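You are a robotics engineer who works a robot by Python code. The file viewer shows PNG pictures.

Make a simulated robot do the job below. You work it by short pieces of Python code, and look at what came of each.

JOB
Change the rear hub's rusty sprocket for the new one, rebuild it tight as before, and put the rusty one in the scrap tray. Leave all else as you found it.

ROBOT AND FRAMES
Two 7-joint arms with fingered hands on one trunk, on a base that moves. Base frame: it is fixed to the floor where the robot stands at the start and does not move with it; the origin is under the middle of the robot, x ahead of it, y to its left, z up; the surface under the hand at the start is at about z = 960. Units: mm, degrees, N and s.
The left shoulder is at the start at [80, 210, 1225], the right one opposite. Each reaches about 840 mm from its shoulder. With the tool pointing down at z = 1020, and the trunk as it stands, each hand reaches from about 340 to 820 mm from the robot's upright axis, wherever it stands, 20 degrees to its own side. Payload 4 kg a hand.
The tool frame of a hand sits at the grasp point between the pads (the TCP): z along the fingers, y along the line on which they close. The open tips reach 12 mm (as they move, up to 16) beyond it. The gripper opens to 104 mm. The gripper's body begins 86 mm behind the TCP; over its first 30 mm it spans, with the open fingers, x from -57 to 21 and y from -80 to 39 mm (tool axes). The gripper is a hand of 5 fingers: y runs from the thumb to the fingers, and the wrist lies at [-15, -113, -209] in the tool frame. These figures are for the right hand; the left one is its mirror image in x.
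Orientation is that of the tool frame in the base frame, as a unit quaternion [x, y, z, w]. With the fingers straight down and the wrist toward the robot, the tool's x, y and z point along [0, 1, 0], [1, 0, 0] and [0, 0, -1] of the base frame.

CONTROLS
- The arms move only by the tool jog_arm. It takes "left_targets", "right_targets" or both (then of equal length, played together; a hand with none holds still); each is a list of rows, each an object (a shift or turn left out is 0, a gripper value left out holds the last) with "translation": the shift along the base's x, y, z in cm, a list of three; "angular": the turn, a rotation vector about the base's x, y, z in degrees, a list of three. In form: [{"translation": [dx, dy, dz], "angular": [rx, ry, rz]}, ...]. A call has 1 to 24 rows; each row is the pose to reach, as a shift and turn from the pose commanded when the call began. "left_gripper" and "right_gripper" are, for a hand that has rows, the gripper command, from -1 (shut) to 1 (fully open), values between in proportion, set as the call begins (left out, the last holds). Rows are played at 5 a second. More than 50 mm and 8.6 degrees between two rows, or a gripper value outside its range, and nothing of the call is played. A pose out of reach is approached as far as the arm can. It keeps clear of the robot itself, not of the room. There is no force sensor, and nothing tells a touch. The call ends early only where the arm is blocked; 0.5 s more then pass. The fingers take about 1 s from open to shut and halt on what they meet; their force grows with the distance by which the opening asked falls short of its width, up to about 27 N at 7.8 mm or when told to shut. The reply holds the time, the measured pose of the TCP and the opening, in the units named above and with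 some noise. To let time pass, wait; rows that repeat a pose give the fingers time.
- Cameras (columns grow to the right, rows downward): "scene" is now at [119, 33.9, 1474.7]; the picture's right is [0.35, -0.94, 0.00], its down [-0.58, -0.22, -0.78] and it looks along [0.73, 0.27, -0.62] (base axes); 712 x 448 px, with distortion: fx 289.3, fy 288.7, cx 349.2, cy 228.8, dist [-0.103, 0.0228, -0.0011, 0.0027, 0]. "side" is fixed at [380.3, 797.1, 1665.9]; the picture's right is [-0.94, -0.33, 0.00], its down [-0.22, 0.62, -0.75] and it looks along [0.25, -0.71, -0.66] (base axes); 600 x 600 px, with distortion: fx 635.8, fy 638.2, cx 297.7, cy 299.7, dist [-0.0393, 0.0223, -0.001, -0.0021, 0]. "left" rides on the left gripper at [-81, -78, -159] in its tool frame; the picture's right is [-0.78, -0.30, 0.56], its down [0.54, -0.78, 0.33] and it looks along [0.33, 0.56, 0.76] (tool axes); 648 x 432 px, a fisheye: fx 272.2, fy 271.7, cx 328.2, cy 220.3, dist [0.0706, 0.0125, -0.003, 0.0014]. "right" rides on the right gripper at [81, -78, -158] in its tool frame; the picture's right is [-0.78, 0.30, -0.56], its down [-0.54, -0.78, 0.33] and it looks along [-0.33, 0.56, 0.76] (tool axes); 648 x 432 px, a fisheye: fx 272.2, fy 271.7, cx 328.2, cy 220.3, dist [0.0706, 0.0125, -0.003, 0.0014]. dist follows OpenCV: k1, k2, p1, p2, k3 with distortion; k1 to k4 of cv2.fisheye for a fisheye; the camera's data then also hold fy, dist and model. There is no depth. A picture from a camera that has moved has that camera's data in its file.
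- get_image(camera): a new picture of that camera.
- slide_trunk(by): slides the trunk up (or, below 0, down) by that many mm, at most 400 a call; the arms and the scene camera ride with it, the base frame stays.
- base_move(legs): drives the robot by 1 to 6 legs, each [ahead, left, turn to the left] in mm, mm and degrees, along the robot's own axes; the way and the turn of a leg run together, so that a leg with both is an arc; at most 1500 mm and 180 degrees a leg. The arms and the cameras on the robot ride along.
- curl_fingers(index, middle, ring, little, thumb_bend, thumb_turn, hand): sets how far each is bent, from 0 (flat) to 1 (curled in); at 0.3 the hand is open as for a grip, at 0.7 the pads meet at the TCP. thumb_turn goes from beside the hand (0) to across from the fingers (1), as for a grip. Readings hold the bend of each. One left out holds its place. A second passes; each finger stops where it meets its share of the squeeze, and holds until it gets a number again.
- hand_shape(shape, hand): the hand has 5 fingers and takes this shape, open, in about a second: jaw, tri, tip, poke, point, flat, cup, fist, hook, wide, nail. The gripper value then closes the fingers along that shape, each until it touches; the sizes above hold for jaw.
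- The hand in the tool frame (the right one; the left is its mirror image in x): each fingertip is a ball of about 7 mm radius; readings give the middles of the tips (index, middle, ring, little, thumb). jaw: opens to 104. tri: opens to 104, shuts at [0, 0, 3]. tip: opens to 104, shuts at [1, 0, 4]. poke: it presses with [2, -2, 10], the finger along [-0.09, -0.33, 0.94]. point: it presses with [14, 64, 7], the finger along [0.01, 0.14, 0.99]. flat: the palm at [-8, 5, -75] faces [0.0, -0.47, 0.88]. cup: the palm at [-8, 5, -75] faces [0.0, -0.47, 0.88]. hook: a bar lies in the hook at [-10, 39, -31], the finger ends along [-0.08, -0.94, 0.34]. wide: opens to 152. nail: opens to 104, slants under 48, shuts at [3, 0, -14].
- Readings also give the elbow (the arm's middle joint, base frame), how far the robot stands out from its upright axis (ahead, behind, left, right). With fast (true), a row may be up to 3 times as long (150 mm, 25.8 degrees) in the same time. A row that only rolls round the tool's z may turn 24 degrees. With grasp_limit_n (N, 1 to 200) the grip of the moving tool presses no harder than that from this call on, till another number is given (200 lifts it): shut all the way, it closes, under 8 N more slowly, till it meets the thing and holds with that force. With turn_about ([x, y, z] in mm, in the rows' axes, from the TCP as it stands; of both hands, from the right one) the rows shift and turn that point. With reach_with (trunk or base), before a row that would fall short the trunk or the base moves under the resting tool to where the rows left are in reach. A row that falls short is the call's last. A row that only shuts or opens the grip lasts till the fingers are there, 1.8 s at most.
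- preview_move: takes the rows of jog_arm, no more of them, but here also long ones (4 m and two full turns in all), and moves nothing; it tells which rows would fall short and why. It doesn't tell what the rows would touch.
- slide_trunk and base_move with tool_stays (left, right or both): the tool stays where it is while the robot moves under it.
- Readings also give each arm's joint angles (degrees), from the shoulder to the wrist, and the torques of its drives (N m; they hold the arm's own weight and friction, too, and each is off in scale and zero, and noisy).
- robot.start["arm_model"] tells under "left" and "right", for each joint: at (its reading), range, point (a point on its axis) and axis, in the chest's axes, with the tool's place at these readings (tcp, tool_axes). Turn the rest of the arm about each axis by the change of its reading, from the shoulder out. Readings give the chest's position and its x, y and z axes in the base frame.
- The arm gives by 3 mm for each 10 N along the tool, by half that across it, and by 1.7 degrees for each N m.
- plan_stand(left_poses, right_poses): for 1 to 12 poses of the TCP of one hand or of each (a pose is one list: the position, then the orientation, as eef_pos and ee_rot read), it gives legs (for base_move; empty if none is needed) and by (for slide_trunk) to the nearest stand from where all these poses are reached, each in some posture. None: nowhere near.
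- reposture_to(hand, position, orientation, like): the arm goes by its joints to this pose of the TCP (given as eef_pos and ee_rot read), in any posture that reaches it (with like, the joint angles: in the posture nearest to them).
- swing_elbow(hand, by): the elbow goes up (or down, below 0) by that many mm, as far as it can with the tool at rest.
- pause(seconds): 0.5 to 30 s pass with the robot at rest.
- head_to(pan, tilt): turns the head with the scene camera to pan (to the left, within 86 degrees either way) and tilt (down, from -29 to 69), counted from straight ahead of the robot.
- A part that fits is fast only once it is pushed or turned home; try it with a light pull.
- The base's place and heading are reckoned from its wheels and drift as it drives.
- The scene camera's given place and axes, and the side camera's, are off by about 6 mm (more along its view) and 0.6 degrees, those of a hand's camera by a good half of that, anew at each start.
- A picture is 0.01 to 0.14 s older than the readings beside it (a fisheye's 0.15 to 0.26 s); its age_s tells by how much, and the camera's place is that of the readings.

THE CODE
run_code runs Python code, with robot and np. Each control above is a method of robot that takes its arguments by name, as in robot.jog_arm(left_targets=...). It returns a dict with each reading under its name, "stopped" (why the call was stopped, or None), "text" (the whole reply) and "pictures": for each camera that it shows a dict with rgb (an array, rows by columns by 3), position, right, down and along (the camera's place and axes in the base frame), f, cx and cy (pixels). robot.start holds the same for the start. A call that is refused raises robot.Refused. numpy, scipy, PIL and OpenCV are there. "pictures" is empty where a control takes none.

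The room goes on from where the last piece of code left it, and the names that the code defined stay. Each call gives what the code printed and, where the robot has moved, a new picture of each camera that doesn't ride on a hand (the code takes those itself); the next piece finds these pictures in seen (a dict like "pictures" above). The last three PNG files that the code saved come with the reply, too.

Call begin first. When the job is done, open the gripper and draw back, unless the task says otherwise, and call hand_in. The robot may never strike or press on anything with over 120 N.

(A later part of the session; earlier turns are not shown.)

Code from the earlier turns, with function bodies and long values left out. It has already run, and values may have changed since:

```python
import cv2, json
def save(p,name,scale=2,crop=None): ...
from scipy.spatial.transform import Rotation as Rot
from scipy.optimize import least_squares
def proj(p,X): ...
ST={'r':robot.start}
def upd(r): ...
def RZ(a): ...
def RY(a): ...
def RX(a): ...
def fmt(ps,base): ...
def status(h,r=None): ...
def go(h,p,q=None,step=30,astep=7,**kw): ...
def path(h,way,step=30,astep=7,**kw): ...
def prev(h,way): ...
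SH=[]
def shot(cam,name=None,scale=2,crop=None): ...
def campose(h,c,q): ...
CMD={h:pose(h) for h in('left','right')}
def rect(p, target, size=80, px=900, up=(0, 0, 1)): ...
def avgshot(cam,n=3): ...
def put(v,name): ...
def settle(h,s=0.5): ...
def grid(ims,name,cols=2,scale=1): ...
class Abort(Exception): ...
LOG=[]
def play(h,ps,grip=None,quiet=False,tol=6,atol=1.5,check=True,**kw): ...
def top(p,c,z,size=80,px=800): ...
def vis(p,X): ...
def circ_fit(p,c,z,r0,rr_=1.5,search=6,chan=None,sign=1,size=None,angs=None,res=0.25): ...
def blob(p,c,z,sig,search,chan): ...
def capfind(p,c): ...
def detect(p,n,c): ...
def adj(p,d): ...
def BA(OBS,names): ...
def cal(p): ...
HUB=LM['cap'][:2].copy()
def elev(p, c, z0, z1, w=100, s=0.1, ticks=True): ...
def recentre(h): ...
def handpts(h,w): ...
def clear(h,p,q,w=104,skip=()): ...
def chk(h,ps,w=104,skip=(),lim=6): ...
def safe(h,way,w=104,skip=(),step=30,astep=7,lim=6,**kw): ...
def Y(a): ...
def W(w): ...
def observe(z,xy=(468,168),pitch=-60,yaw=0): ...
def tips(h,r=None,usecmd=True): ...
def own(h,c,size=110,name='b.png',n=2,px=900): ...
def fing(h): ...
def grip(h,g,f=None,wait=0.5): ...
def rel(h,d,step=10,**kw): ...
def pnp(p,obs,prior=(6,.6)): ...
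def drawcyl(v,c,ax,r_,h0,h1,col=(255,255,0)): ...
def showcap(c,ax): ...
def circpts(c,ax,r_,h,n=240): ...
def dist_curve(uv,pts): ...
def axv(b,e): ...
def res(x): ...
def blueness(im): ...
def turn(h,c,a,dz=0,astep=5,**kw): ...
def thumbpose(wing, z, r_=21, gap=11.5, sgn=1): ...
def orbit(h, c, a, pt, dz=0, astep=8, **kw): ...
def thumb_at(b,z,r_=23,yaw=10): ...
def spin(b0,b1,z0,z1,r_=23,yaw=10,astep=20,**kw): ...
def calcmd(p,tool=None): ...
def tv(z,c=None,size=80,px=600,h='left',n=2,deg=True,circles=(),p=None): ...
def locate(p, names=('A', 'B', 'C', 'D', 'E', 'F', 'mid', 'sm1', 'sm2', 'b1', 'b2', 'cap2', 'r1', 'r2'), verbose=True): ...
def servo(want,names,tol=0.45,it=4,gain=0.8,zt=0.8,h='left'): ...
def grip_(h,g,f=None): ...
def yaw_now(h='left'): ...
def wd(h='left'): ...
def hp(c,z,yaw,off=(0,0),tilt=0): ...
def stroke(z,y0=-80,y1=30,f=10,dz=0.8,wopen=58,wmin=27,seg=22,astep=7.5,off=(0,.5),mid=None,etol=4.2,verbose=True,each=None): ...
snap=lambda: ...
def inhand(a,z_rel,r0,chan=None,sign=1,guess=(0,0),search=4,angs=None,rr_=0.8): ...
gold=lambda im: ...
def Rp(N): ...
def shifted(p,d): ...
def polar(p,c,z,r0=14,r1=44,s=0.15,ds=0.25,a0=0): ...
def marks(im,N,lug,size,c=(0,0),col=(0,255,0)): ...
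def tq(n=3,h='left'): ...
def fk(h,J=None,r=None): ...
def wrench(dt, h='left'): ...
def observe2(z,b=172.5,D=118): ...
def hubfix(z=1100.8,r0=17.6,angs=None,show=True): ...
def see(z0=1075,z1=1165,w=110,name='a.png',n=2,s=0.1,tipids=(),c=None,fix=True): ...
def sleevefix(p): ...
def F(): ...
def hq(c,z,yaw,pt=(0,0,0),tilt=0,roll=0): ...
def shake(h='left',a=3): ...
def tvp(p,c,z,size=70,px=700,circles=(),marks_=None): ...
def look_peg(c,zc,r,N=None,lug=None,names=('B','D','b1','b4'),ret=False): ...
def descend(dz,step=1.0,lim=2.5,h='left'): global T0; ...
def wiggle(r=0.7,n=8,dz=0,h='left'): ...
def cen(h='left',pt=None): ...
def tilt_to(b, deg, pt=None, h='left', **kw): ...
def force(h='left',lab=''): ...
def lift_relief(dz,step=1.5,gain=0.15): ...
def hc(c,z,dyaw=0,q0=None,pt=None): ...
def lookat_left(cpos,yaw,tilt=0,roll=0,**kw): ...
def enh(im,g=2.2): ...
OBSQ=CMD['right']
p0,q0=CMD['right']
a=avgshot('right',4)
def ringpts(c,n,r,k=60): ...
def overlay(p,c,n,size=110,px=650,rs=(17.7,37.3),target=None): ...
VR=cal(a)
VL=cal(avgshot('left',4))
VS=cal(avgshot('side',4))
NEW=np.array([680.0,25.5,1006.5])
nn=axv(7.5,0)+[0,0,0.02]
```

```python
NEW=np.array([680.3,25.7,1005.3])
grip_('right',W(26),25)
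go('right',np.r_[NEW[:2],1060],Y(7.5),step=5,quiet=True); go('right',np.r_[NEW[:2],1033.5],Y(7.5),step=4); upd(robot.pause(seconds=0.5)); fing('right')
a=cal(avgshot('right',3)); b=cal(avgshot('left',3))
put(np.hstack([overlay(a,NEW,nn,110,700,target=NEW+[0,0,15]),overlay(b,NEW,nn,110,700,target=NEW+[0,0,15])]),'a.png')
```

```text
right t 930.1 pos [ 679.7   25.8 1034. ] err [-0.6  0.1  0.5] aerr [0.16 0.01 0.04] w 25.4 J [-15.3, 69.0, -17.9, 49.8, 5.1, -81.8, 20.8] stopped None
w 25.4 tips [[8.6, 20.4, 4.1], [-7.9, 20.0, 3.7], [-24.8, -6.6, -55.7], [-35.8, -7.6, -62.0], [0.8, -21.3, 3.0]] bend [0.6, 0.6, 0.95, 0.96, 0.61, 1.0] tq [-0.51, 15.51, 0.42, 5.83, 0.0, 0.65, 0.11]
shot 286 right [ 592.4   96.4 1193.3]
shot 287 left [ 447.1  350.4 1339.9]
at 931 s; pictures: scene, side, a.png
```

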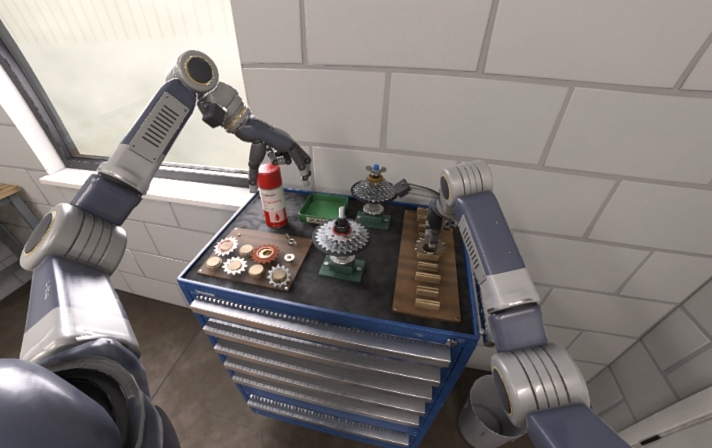

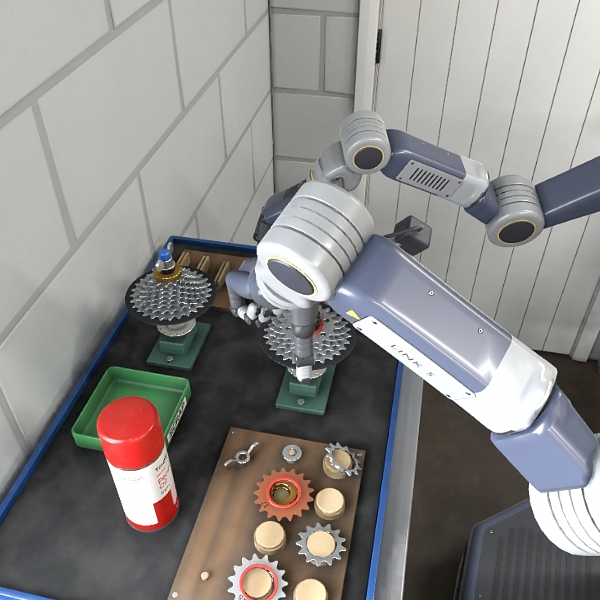

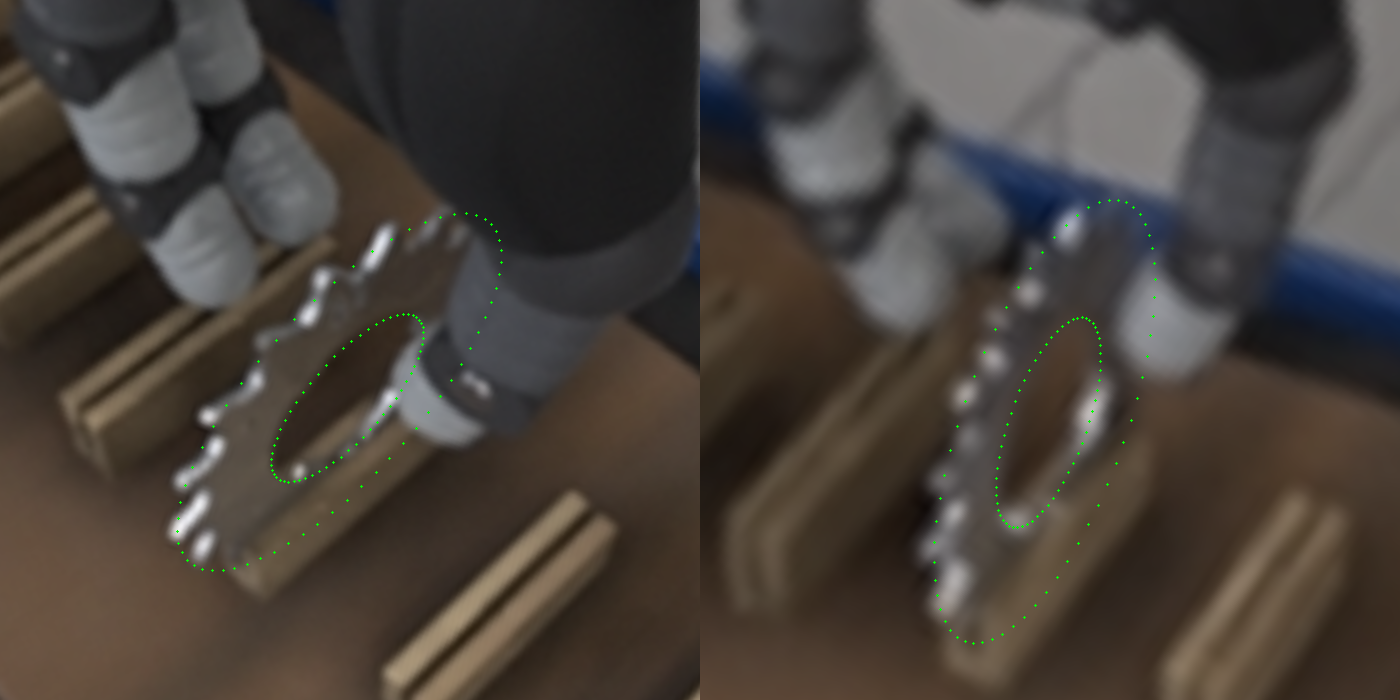

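```python
grip('right',-1,20,wait=1.0)
rel('right',[0,0,6],step=2,quiet=True); rel('right',[0,0,24],step=5,quiet=True); upd(robot.pause(seconds=0.5)); fing('right')
a=cal(avgshot('right',3)); b=cal(avgshot('left',3)); c=NEW+[0,0,30]
put(np.hstack([overlay(a,c,nn,110,700,target=c+[0,0,15]),overlay(b,c,nn,110,700,target=c+[0,0,15])]),'a.png')
def QH(beta,pitch=0):
    z=-axv(beta,0); y=np.array([0,0,-1.]); x=np.cross(y,z); return Rot.from_matrix(np.c_[x,y,z])*RX(pitch)
for beta in (190,210,230,250,270):
    q=QH(beta); p=np.r_[HUB,1160]+29*axv(beta,0)
    way=[(np.array([640,40,1160.]),Y(7.5)),(p,q)]
    print(beta); prev('right',way)
```

```text
w 0.0 tips [[7.6, 3.6, 4.1], [-9.9, 4.3, 2.7], [-25.0, -5.2, -64.7], [-37.4, -6.1, -70.3], [0.1, -6.6, 2.9]] bend [0.7, 0.71, 1.0, 1.0, 0.71, 1.0] tq [-0.2, 15.78, -0.14, 6.14, -0.05, 0.56, 0.0]
w 0.0 tips [[7.5, 3.5, 3.5], [-10.2, 6.0, 3.4], [-26.4, -3.9, -65.7], [-36.2, -4.4, -69.8], [-0.7, -5.5, 3.0]] bend [0.7, 0.7, 1.0, 1.0, 0.71, 1.0] tq [-0.47, 15.71, 0.01, 6.02, -0.04, 0.66, 0.02]
shot 288 right [ 591.6   98.4 1222. ]
shot 289 left [ 447.1  350.4 1339.9]
190
right hand would fall short: row 2 (row 2: joint 7 at its end (1 is at the shoulder); short by 17.0 mm and 15.0 degrees; another posture of the arm reaches the last pose; with reach_with the robot looks for a place from which the rows are in reach)
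right fingertips at the last pose, as now bent (base frame): [[554.0, 202.0, 1157.0], [551.0, 220.0, 1155.0], [480.0, 224.0, 1164.0], [474.0, 234.0, 1165.0], [552.0, 211.0, 1166.0]]
210
every row is in reach
right fingertips at the last pose, as now bent (base frame): [[560.0, 195.0, 1157.0], [551.0, 211.0, 1155.0], [482.0, 190.0, 1164.0], [473.0, 197.0, 1165.0], [555.0, 203.0, 1166.0]]
230
every row is in reach
right fingertips at the last pose, as now bent (base frame): [[568.0, 190.0, 1157.0], [554.0, 202.0, 1155.0], [497.0, 159.0, 1164.0], [486.0, 163.0, 1165.0], [560.0, 195.0, 1166.0]]
250
every row is in reach
right fingertips at the last pose, as now bent (base frame): [[577.0, 188.0, 1157.0], [560.0, 195.0, 1155.0], [521.0, 134.0, 1164.0], [509.0, 134.0, 1165.0], [568.0, 191.0, 1166.0]]
270
every row is in reach
right fingertips at the last pose, as now bent (base frame): [[586.0, 190.0, 1157.0], [568.0, 190.0, 1155.0], [552.0, 120.0, 1164.0], [541.0, 116.0, 1165.0], [577.0, 189.0, 1166.0]]
at 936 s; pictures: scene, side, a.png
```

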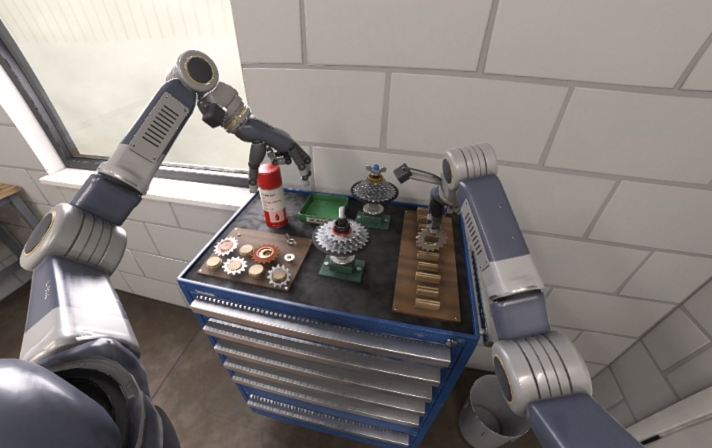

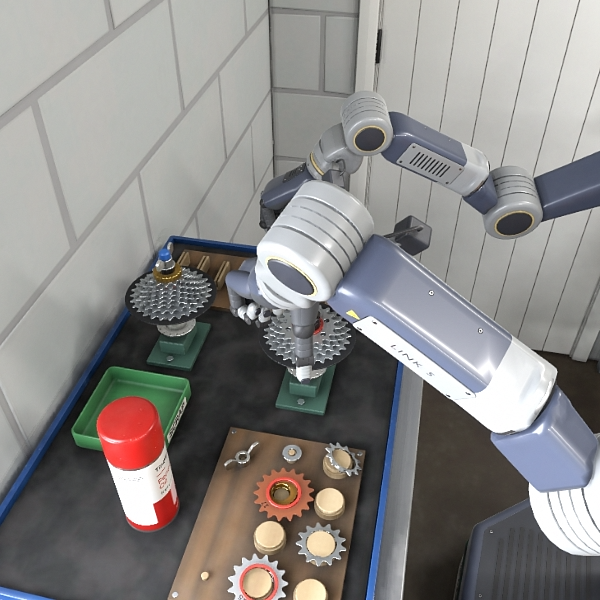

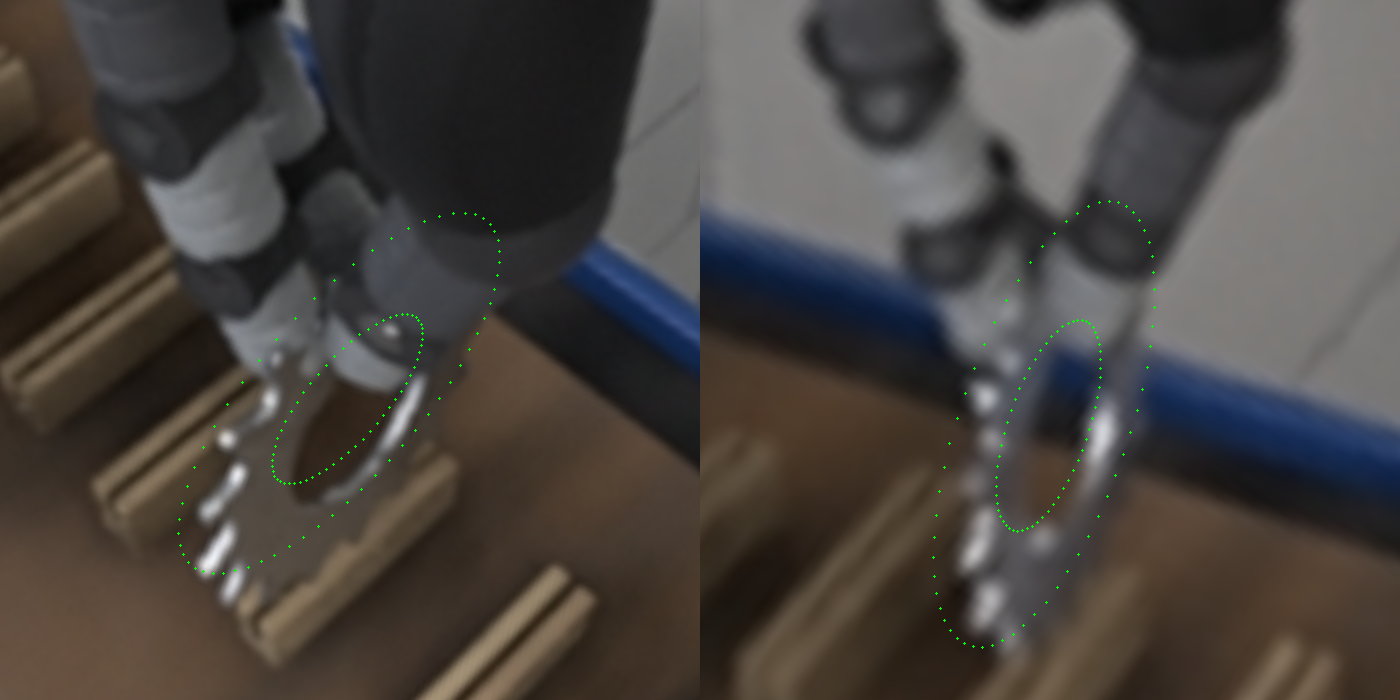

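```python
BETA=240
way=[(np.array([675,25,1130.]),Y(7.5)),(np.array([620,50,1165.]),Y(7.5)),(np.array([560,90,1160.]),QH(BETA))]
prev('right',way)
path('right',way,step=12,astep=4); upd(robot.pause(seconds=0.5)); fing('right')
PR=np.array([0,-0.5,30.])
c=CMD['right'][0]+CMD['right'][1].apply(PR); print(c)
a=cal(avgshot('right',3)); b=cal(avgshot('left',3))
put(np.hstack([overlay(a,c,[0,0,1],110,700),overlay(b,c,[0,0,1],110,700)]),'a.png')
```

```text
every row is in reach
right fingertips at the last pose, as now bent (base frame): [[569.0, 90.0, 1157.0], [553.0, 99.0, 1155.0], [504.0, 46.0, 1164.0], [493.0, 48.0, 1165.0], [560.0, 93.0, 1166.0]]
right t 946.9 pos [ 558.9   89.4 1160.6] err [-1.1 -0.6  0.6] aerr [-0.06  0.1  -0.1 ] w 0.0 J [-44.9, 59.3, 36.4, 93.0, 5.6, -105.8, 136.0] stopped None
w 0.0 tips [[8.5, 4.4, 2.8], [-7.3, 5.0, 2.5], [-26.4, -3.9, -65.7], [-36.2, -4.4, -69.8], [0.8, -6.2, 2.5]] bend [0.7, 0.71, 1.0, 1.0, 0.7, 1.0] tq [-0.56, 11.71, -3.2, 3.64, 1.04, 0.69, -0.01]
[ 575.    115.98 1160.5 ]
shot 290 right [ 551.2  -88.3 1240. ]
shot 291 left [ 447.   350.4 1339.9]
at 947 s; pictures: scene, side, a.png
```

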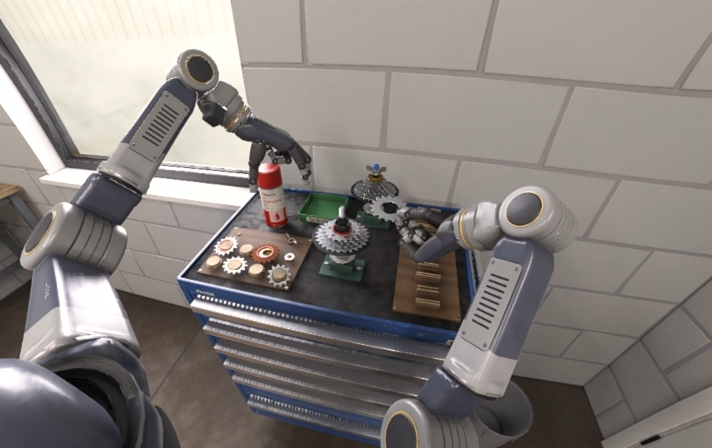

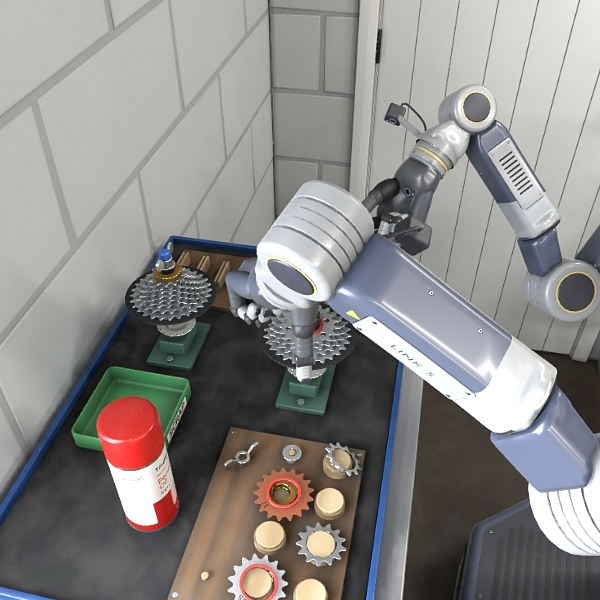

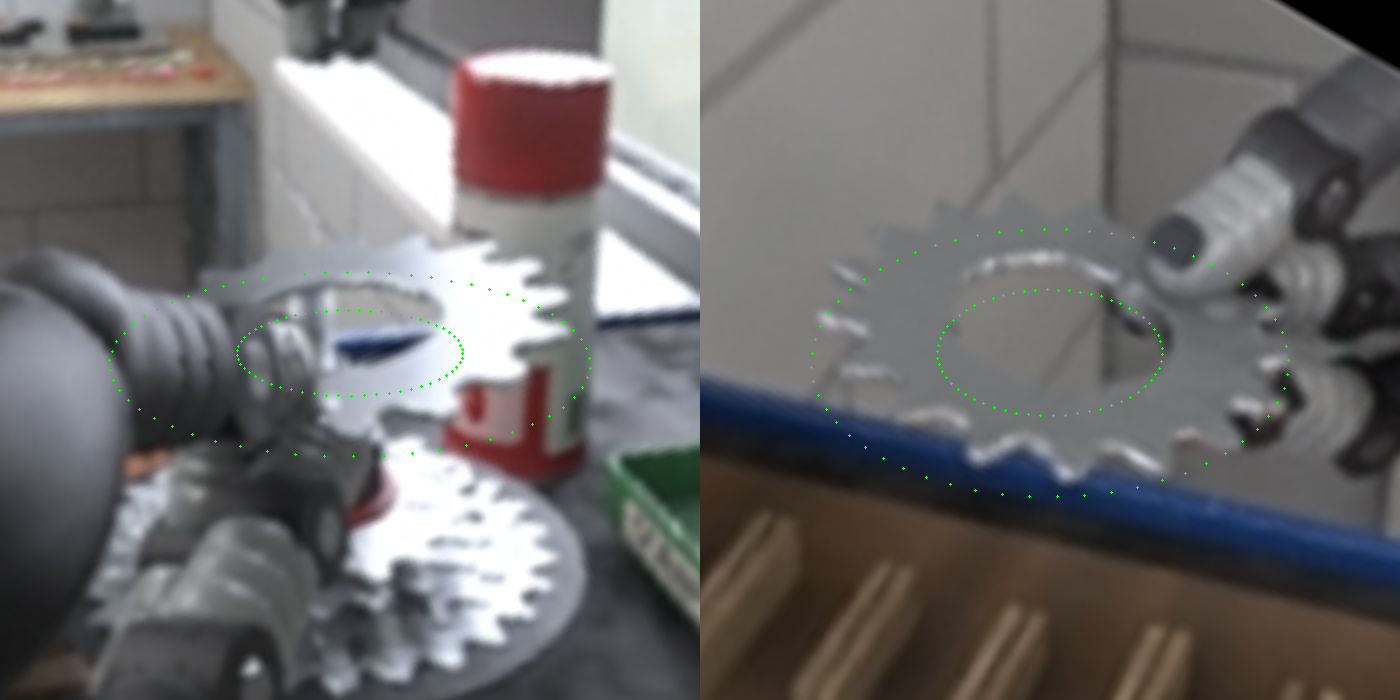

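```python
def pray(v,uv):
    uv=np.array(uv,float); d=v['along']+((uv[:,0]-v['cx'])/v['f'])[:,None]*v['right']+((uv[:,1]-v['cy'])/v['f'])[:,None]*v['down']; return d/np.linalg.norm(d,axis=1)[:,None]
def fitring(obs,c0,n0=(0,0,1)):
    def res(x):
        c=x[:3]; n=np.array([x[3],x[4],1.]); n/=np.linalg.norm(n); out=[]
        for v,uv,r_ in obs:
            P=proj(v,ringpts(c,n,r_,720)); uv=np.array(uv,float)
            out+=list(np.min(np.linalg.norm(P[None]-uv[:,None],axis=2),axis=1)/v['f']*np.linalg.norm(c-v['position']))
        return np.array(out)
    o=least_squares(res,np.r_[c0,n0[0]/n0[2],n0[1]/n0[2]],x_scale=[1,1,1,.02,.02],diff_step=None,loss='soft_l1',f_scale=0.5); n=np.array([o.x[3],o.x[4],1.]); print('rms',np.sqrt(np.mean(o.fun**2)))
    return o.x[:3],n/np.linalg.norm(n)
va=rect(a,c,110,700); vb=rect(b,c,110,700)
obs=[(va,[(416,238),(495,243),(540,263),(563,293),(563,328),(528,373)],37.3),(va,[(443,315),(350,277),(350,362)],17.7),
     (vb,[(133,268),(120,318),(145,372),(197,420),(272,462),(368,478),(460,470),(570,410),(580,362),(172,228),(240,205),(315,192)],37.3),(vb,[(250,310),(330,257),(472,340),(370,385)],17.7)]
cn,nrm=fitring(obs,c+[0,0,4],(-0.05,-0.1,1)); print(cn,nrm,np.degrees(np.arccos(nrm[2])))
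def ov2(v,c,n,rs=(17.7,37.3)):
    im=v['rgb'].copy()
    for r_ in rs:
        for uv in proj(v,ringpts(c,n,r_)): cv2.circle(im,tuple(np.round(uv).astype(int)),1,(0,255,0),-1)
    return im
put(np.hstack([ov2(va,cn,nrm),ov2(vb,cn,nrm)]),'a.png')
```

```text
rms 0.9276472138279179
[ 572.87  115.63 1166.34] [-0.1  -0.01  0.99] 5.916588950631516
at 947 s; pictures: a.png
```

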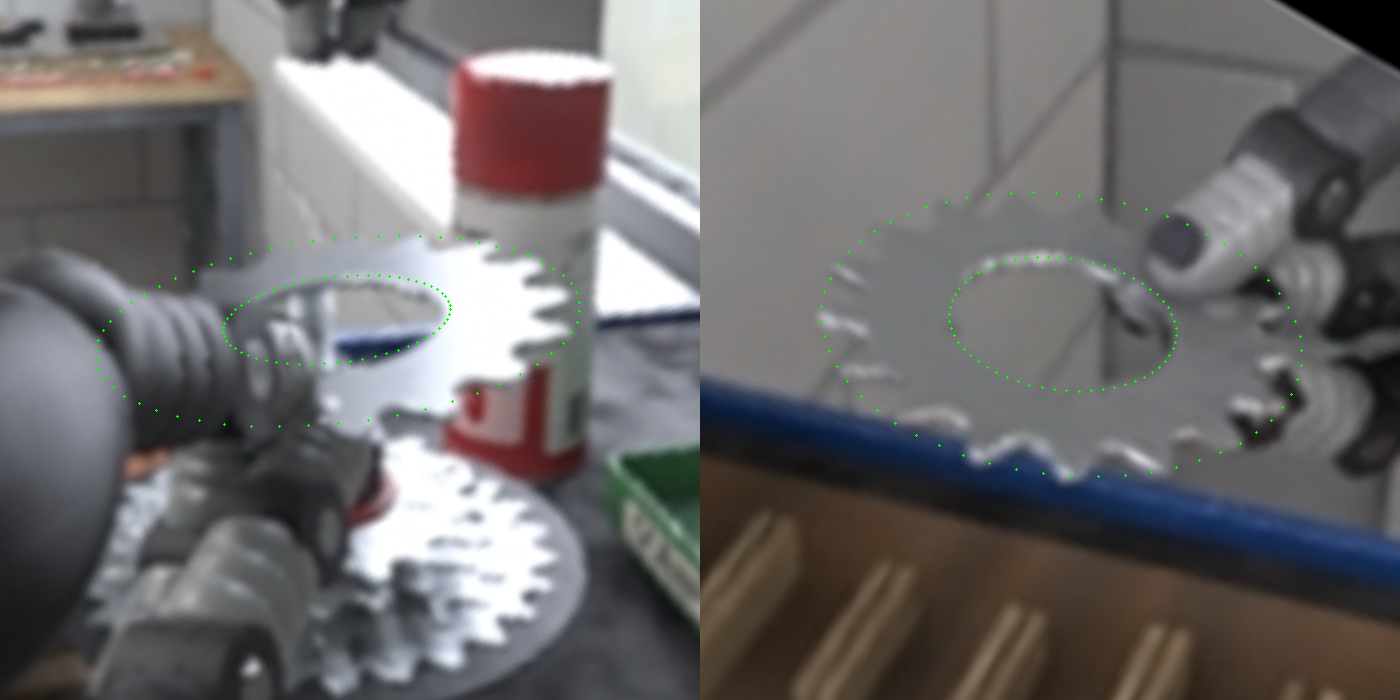

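```python
def set_held(cn,nrm):
    global PR,NR
    p,q=CMD['right']; PR=q.inv().apply(cn-p); NR=q.inv().apply(nrm); print('PR',PR,'NR',NR)
def right_hold(c,dyaw=0):
    q=CMD['right'][1]; n=q.apply(NR); ax=np.cross(n,[0,0,1]); R=Rot.from_rotvec(ax/np.linalg.norm(ax)*np.arccos(np.clip(n[2],-1,1))) if np.linalg.norm(ax)>1e-9 else Rot.identity()
    q=RZ(dyaw)*R*q; return np.array(c,float)-q.apply(PR),q
set_held(cn,nrm)
go('right',*right_hold(np.r_[cn[:2],1162]),step=5,astep=2,quiet=True)
go('right',*right_hold(np.r_[HUB,1158]),step=10,astep=2)
grip_('left',W(80),12)
path('left',[hp((570,300),1215,-30),hp(HUB,1215,-30),hp(HUB,1185,-30)],step=15); upd(robot.pause(seconds=0.5))
c=np.r_[HUB,1158]; a=cal(avgshot('right',3)); b=calcmd(avgshot('left',3)); va=rect(a,c,100,700); vb=rect(b,c,100,700)
put(np.hstack([ov2(va,c,[0,0,1]),ov2(vb,c,[0,0,1])]),'a.png')
```

```text
PR [-1.67 -6.34 28.63] NR [-0.08 -0.99 -0.06]
right t 950.6 pos [ 564.8  188.2 1154.2] err [ 0.28 -0.58  0.96] aerr [-0.38 -0.12  0.31] w 0.0 J [-50.3, 64.4, 31.9, 77.6, 0.7, -96.2, 146.5] stopped None
left t 955.9 pos [ 578.1  214.2 1183.3] err [ 0.14 -0.25 -1.7 ] aerr [-0.14 -0.21  0.1 ] w 80.8 J [46.1, 96.1, -59.7, 77.0, 87.8, -83.5, 2.1] stopped None
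shot 292 right [ 563.7   11.6 1235.7]
shot 293 left [ 467.3  184.3 1342. ]
at 956 s; pictures: scene, side, a.png
```

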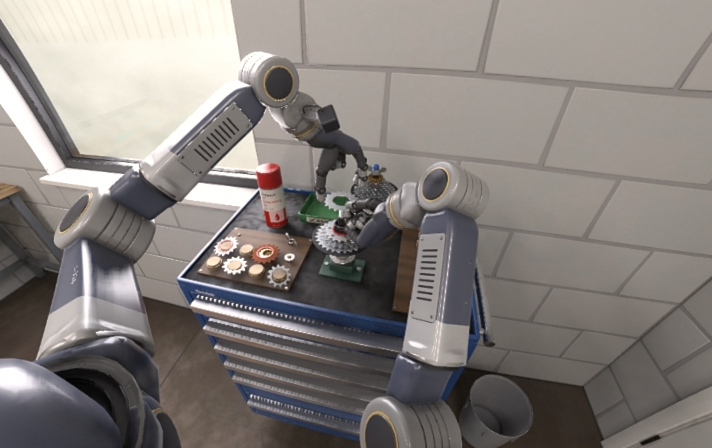

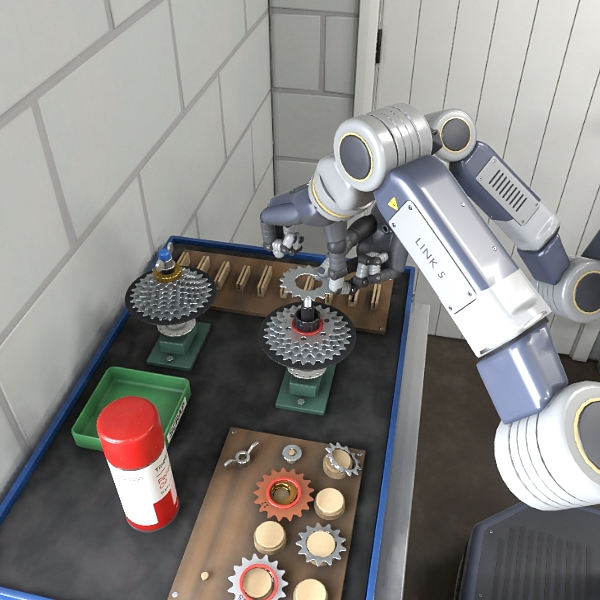

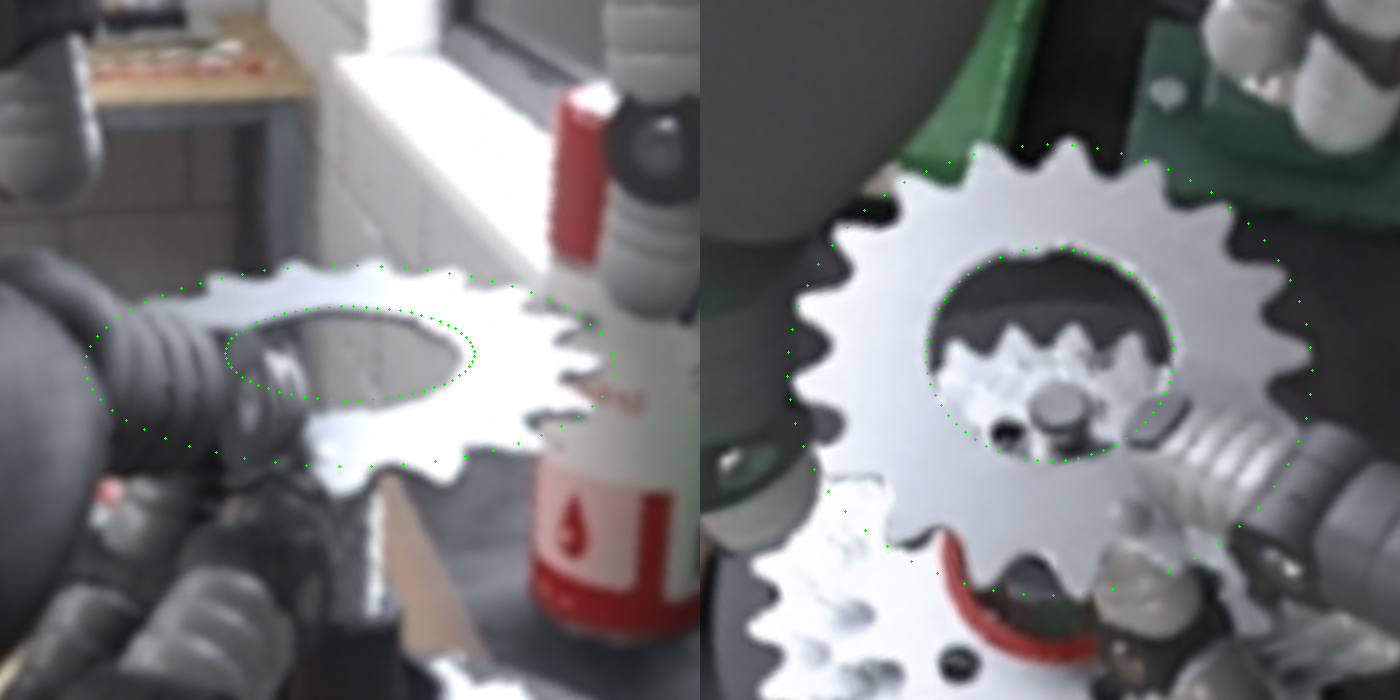

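```python
def fitring(obs,c0,n0=(0,0,1),free_r=True):
    def res(x):
        c=x[:3]; n=np.array([x[3],x[4],1.]); n/=np.linalg.norm(n); out=[]
        for v,uv,r_ in obs:
            d=pray(v,uv); o=v['position']; t=((c-o)@n)/(d@n); X=o+t[:,None]*d; rad=X-c; rr=np.linalg.norm(rad,axis=1); rad/=rr[:,None]
            tang=np.cross(n,rad); m=np.cross(tang,d); m/=np.linalg.norm(m,axis=1)[:,None]
            out+=list((rr-r_-(x[5] if r_>20 else 0))*np.abs((m*rad).sum(1)))
        return np.r_[out,x[5]/(1 if free_r else 0.01)]
    o=least_squares(res,np.r_[c0,n0[0]/n0[2],n0[1]/n0[2],0],x_scale=[1,1,1,.02,.02,1],loss='soft_l1',f_scale=0.5); n=np.array([o.x[3],o.x[4],1.]); print('rms',np.sqrt(np.mean(o.fun**2)),'dr',o.x[5])
    return o.x[:3],n/np.linalg.norm(n)
def phase(v,uv,c,n,N):
    d=pray(v,uv); o=v['position']; t=((c-o)@n)/(d@n); X=o+t[:,None]*d-c; b=np.arctan2(X[:,1],X[:,0]); ph=np.angle(np.mean(np.exp(1j*N*b)))/N
    print('bearings',np.degrees(b).round(1)); return np.degrees(ph)
tl=[(278,142),(370,138),(456,162),(528,207),(585,273),(610,352),(201,175),(135,230),(97,300),(93,382),(192,540),(280,595),(390,600)]
obs=[(va,[(210,278),(297,262),(381,262),(452,270),(525,292),(598,358),(593,400),(533,445),(455,483),(340,495)],37.3),(va,[(462,362),(350,310),(350,411)],17.6),
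     (vb,tl,37.3),(vb,[(230,350),(350,247),(472,345),(350,461)],17.6)]
cn,nrm=fitring(obs,c); print(cn,nrm,np.degrees(np.arccos(nrm[2])))
ph=phase(vb,tl,cn,nrm,17); print('tooth phase',ph,'gaps',[(ph+360/17*(k+.5))%360 for k in range(5,9)])
put(np.hstack([ov2(va,cn,nrm),ov2(vb,cn,nrm)]),'a.png')
```

```text
rms 0.7725544283383722 dr 0.03045834094866013
[ 578.06  214.31 1157.18] [-0.04 -0.05  1.  ] 3.50424069293838
bearings [  34.4   12.8   -8.5  -29.2  -50.7  -71.4   54.5   75.5   95.4  116.   161.1 -177.  -154.7]
tooth phase -8.533964169900312 gaps [np.float64(107.9366240653938), np.float64(129.1130946536291), np.float64(150.28956524186438), np.float64(171.46603583009968)]
at 956 s; pictures: a.png
```

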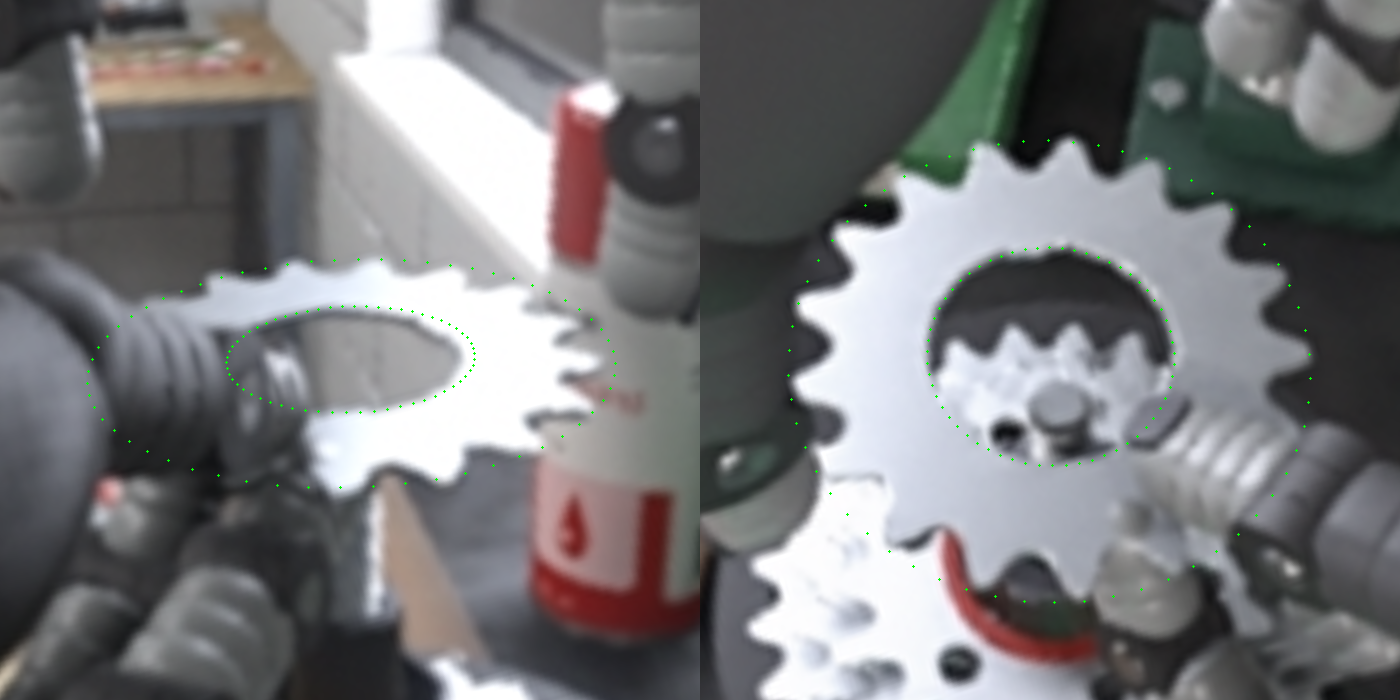

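```python
set_held(cn,nrm)
go('right',*right_hold(np.r_[HUB,1157]),step=3,astep=1.5,quiet=True)
go('right',*right_hold(np.r_[HUB,1136]),step=4,astep=1.5)
OFF=(0.4,-1.3)
path('left',[hp(HUB,1160,-29.7,OFF),hp(HUB,1141,-29.7,OFF)],step=5); upd(robot.pause(seconds=0.5))
c=np.r_[HUB,1136]; a=cal(avgshot('right',3)); b=calcmd(avgshot('left',3)); va=rect(a,c,120,700); vb=rect(b,c,120,700)
def ovt(im,v,h='left',ids=(0,1,4)):
    for k in ids:
        X=tips(h)[k]; uv=proj(v,[X])[0]; cv2.circle(im,tuple(np.round(uv).astype(int)),int(7*v['f']/np.linalg.norm(X-v['position'])),(255,0,255),1)
    return im
put(np.hstack([ovt(ov2(va,c,[0,0,1]),va),ovt(ov2(vb,c,[0,0,1]),vb)]),'a.png')
```

```text
PR [-1.44 -5.53 28.6 ] NR [-0.09 -0.99 -0.12]
right t 959.0 pos [ 565.2  190.3 1134.2] err [0.89 1.54 0.39] aerr [-0.35 -0.06 -0.25] w 0.0 J [-50.3, 63.9, 31.3, 75.7, -1.0, -96.6, 147.6] stopped None
left t 961.5 pos [ 579.2  212.9 1140. ] err [ 0.31 -0.56 -1.  ] aerr [-0.14 -0.21 -0.2 ] w 80.8 J [47.3, 90.5, -62.3, 81.0, 83.9, -80.1, 2.6] stopped None
shot 294 right [ 566.1   17.7 1224.5]
shot 295 left [ 469.2  182.4 1297.2]
at 962 s; pictures: scene, side, a.png
```

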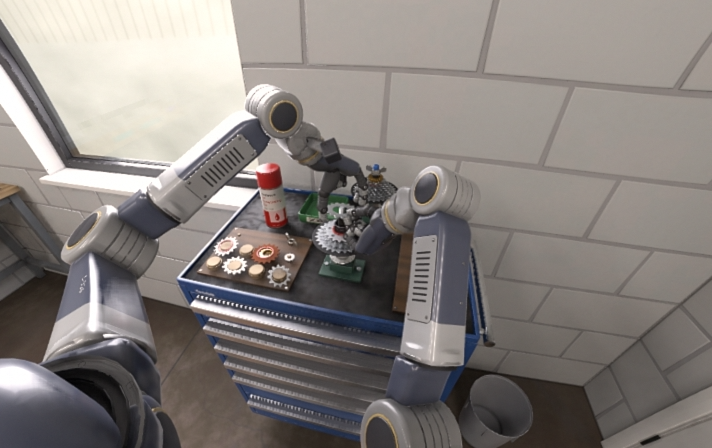

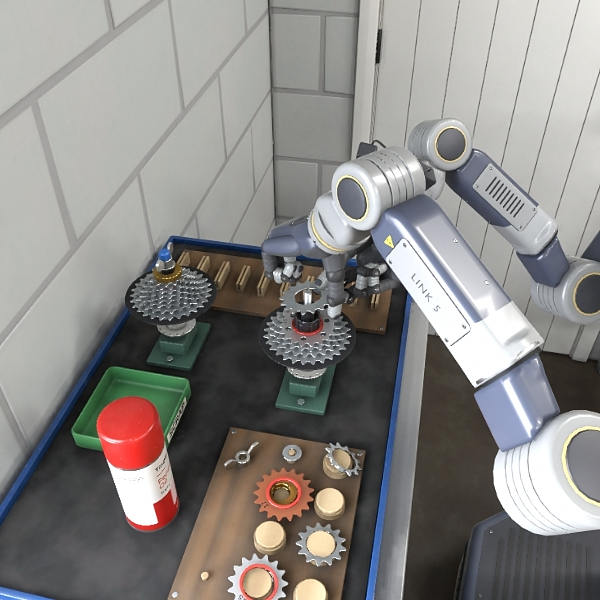

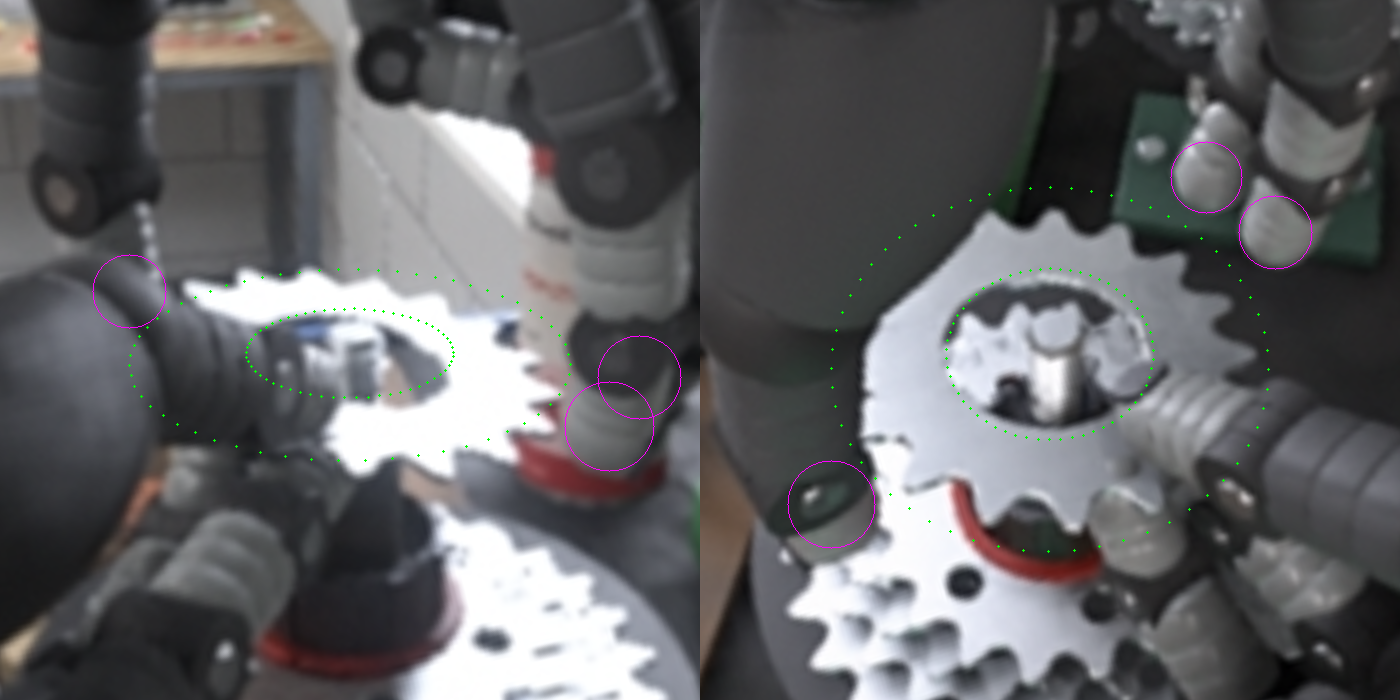

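```python
fing('right')
va=rect(a,c,100,700); vb=rect(b,c,100,700)
put(np.hstack([va['rgb'],vb['rgb']]),'a.png')
for h,ps,r in LOG[-6:]:
    print(h,r['t'],r['right_fingertips'][0],r['right_fingertips'][1],r['right_fingertips'][4],r['right_bend'])
```

```text
w 0.0 tips [[6.3, 3.8, 5.0], [-8.4, 4.9, 2.9], [-26.4, -3.9, -65.7], [-36.2, -4.4, -69.8], [2.3, -6.9, 3.5]] bend [0.68, 0.71, 1.0, 1.0, 0.71, 1.0] tq [-0.04, 13.63, -2.68, 4.1, 0.88, 0.68, -0.02]
right 950.6 [7.4, 3.2, 4.2] [-7.0, 4.2, 3.4] [0.8, -6.2, 2.5] [0.7, 0.71, 1.0, 1.0, 0.7, 1.0]
left 951.9 [10.5, 3.4, 3.7] [-6.1, 5.2, 2.9] [1.4, -7.3, 2.9] [0.69, 0.71, 1.0, 1.0, 0.7, 1.0]
left 955.9 [7.0, 4.0, 4.8] [-11.7, 5.1, 3.8] [-1.7, -6.9, 2.3] [0.7, 0.7, 1.0, 1.0, 0.71, 1.0]
right 957.4 [9.9, 3.3, 3.7] [-9.1, 6.2, 4.1] [-0.7, -5.7, 2.4] [0.7, 0.7, 1.0, 1.0, 0.7, 1.0]
right 959.0 [10.7, 0.0, 2.9] [-5.9, 7.7, 3.4] [-2.9, -5.7, 2.0] [0.71, 0.7, 1.0, 1.0, 0.71, 1.0]
left 961.5 [6.3, 3.8, 5.0] [-9.0, 4.2, 2.7] [1.4, -6.8, 2.6] [0.69, 0.71, 1.0, 1.0, 0.71, 1.0]
at 962 s; pictures: a.png
```

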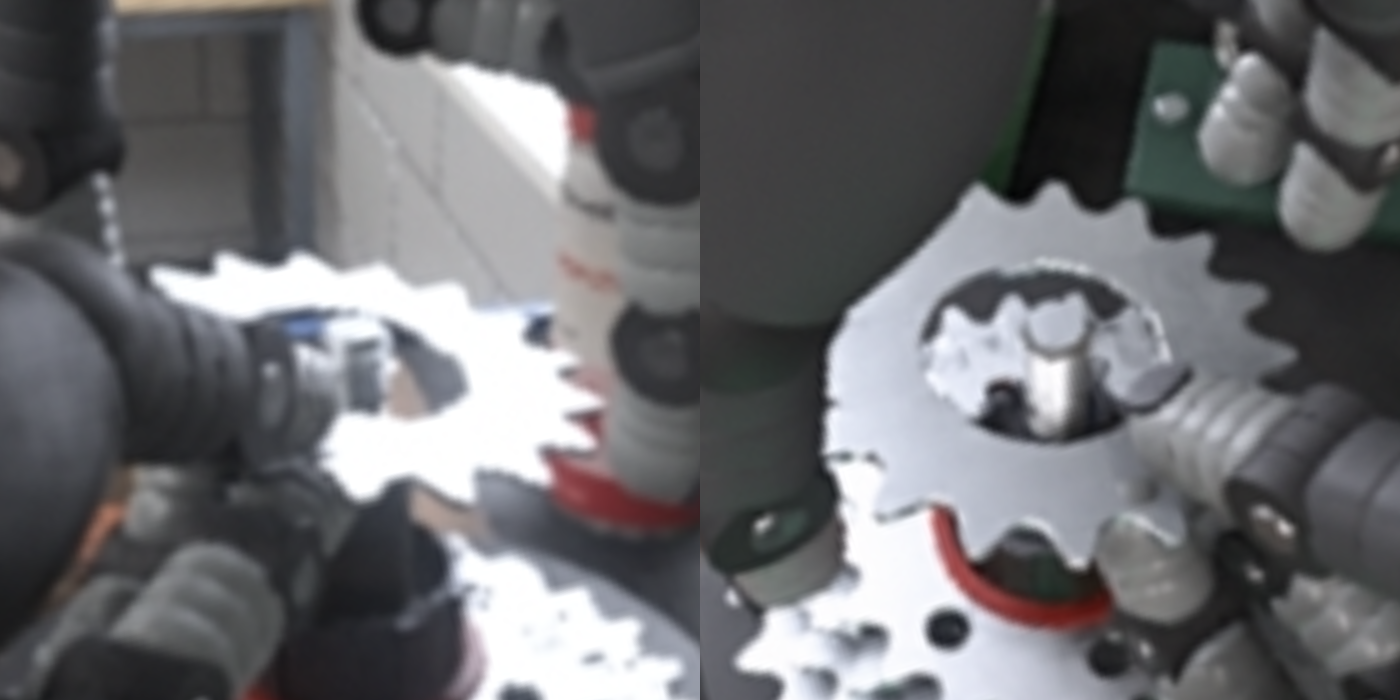

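```python
def rtips(n=4):
    for k in range(n):
        r=upd(robot.pause(seconds=0.5)); print(r['t'],r['right_fingertips'][0],r['right_fingertips'][1],r['right_fingertips'][4],r['right_width'])
grip_('right',-1,8); rtips(5)
ims=[]
for k in range(2):
    a=cal(avgshot('right',1)); b=calcmd(avgshot('left',1)); va=rect(a,c,100,600); vb=rect(b,c,100,600); ims.append(np.hstack([ov2(va,c,[0,0,1]),ov2(vb,c,[0,0,1])])); upd(robot.pause(seconds=0.7))
put(np.vstack(ims),'a.png')
```

```text
963.9 [9.5, 3.1, 4.1] [-8.6, 5.4, 1.9] [1.3, -8.3, 3.2] 0.0
964.4 [9.5, 3.1, 4.1] [-8.6, 5.4, 1.9] [1.4, -7.7, 4.0] 0.0
964.9 [9.5, 3.1, 4.1] [-9.7, 6.4, 4.5] [1.6, -8.9, 3.9] 0.0
965.4 [10.0, 2.0, 4.7] [-9.1, 5.8, 3.1] [0.0, -7.4, 2.9] 0.0
965.9 [10.0, 2.0, 4.7] [-9.1, 5.8, 3.1] [0.0, -7.4, 2.9] 0.0
shot 296 right [ 566.1   17.7 1224.5]
shot 297 left [ 469.2  182.4 1297.2]
shot 298 right [ 566.1   17.7 1224.5]
shot 299 left [ 469.2  182.4 1297.2]
at 967 s; pictures: scene, side, a.png
```

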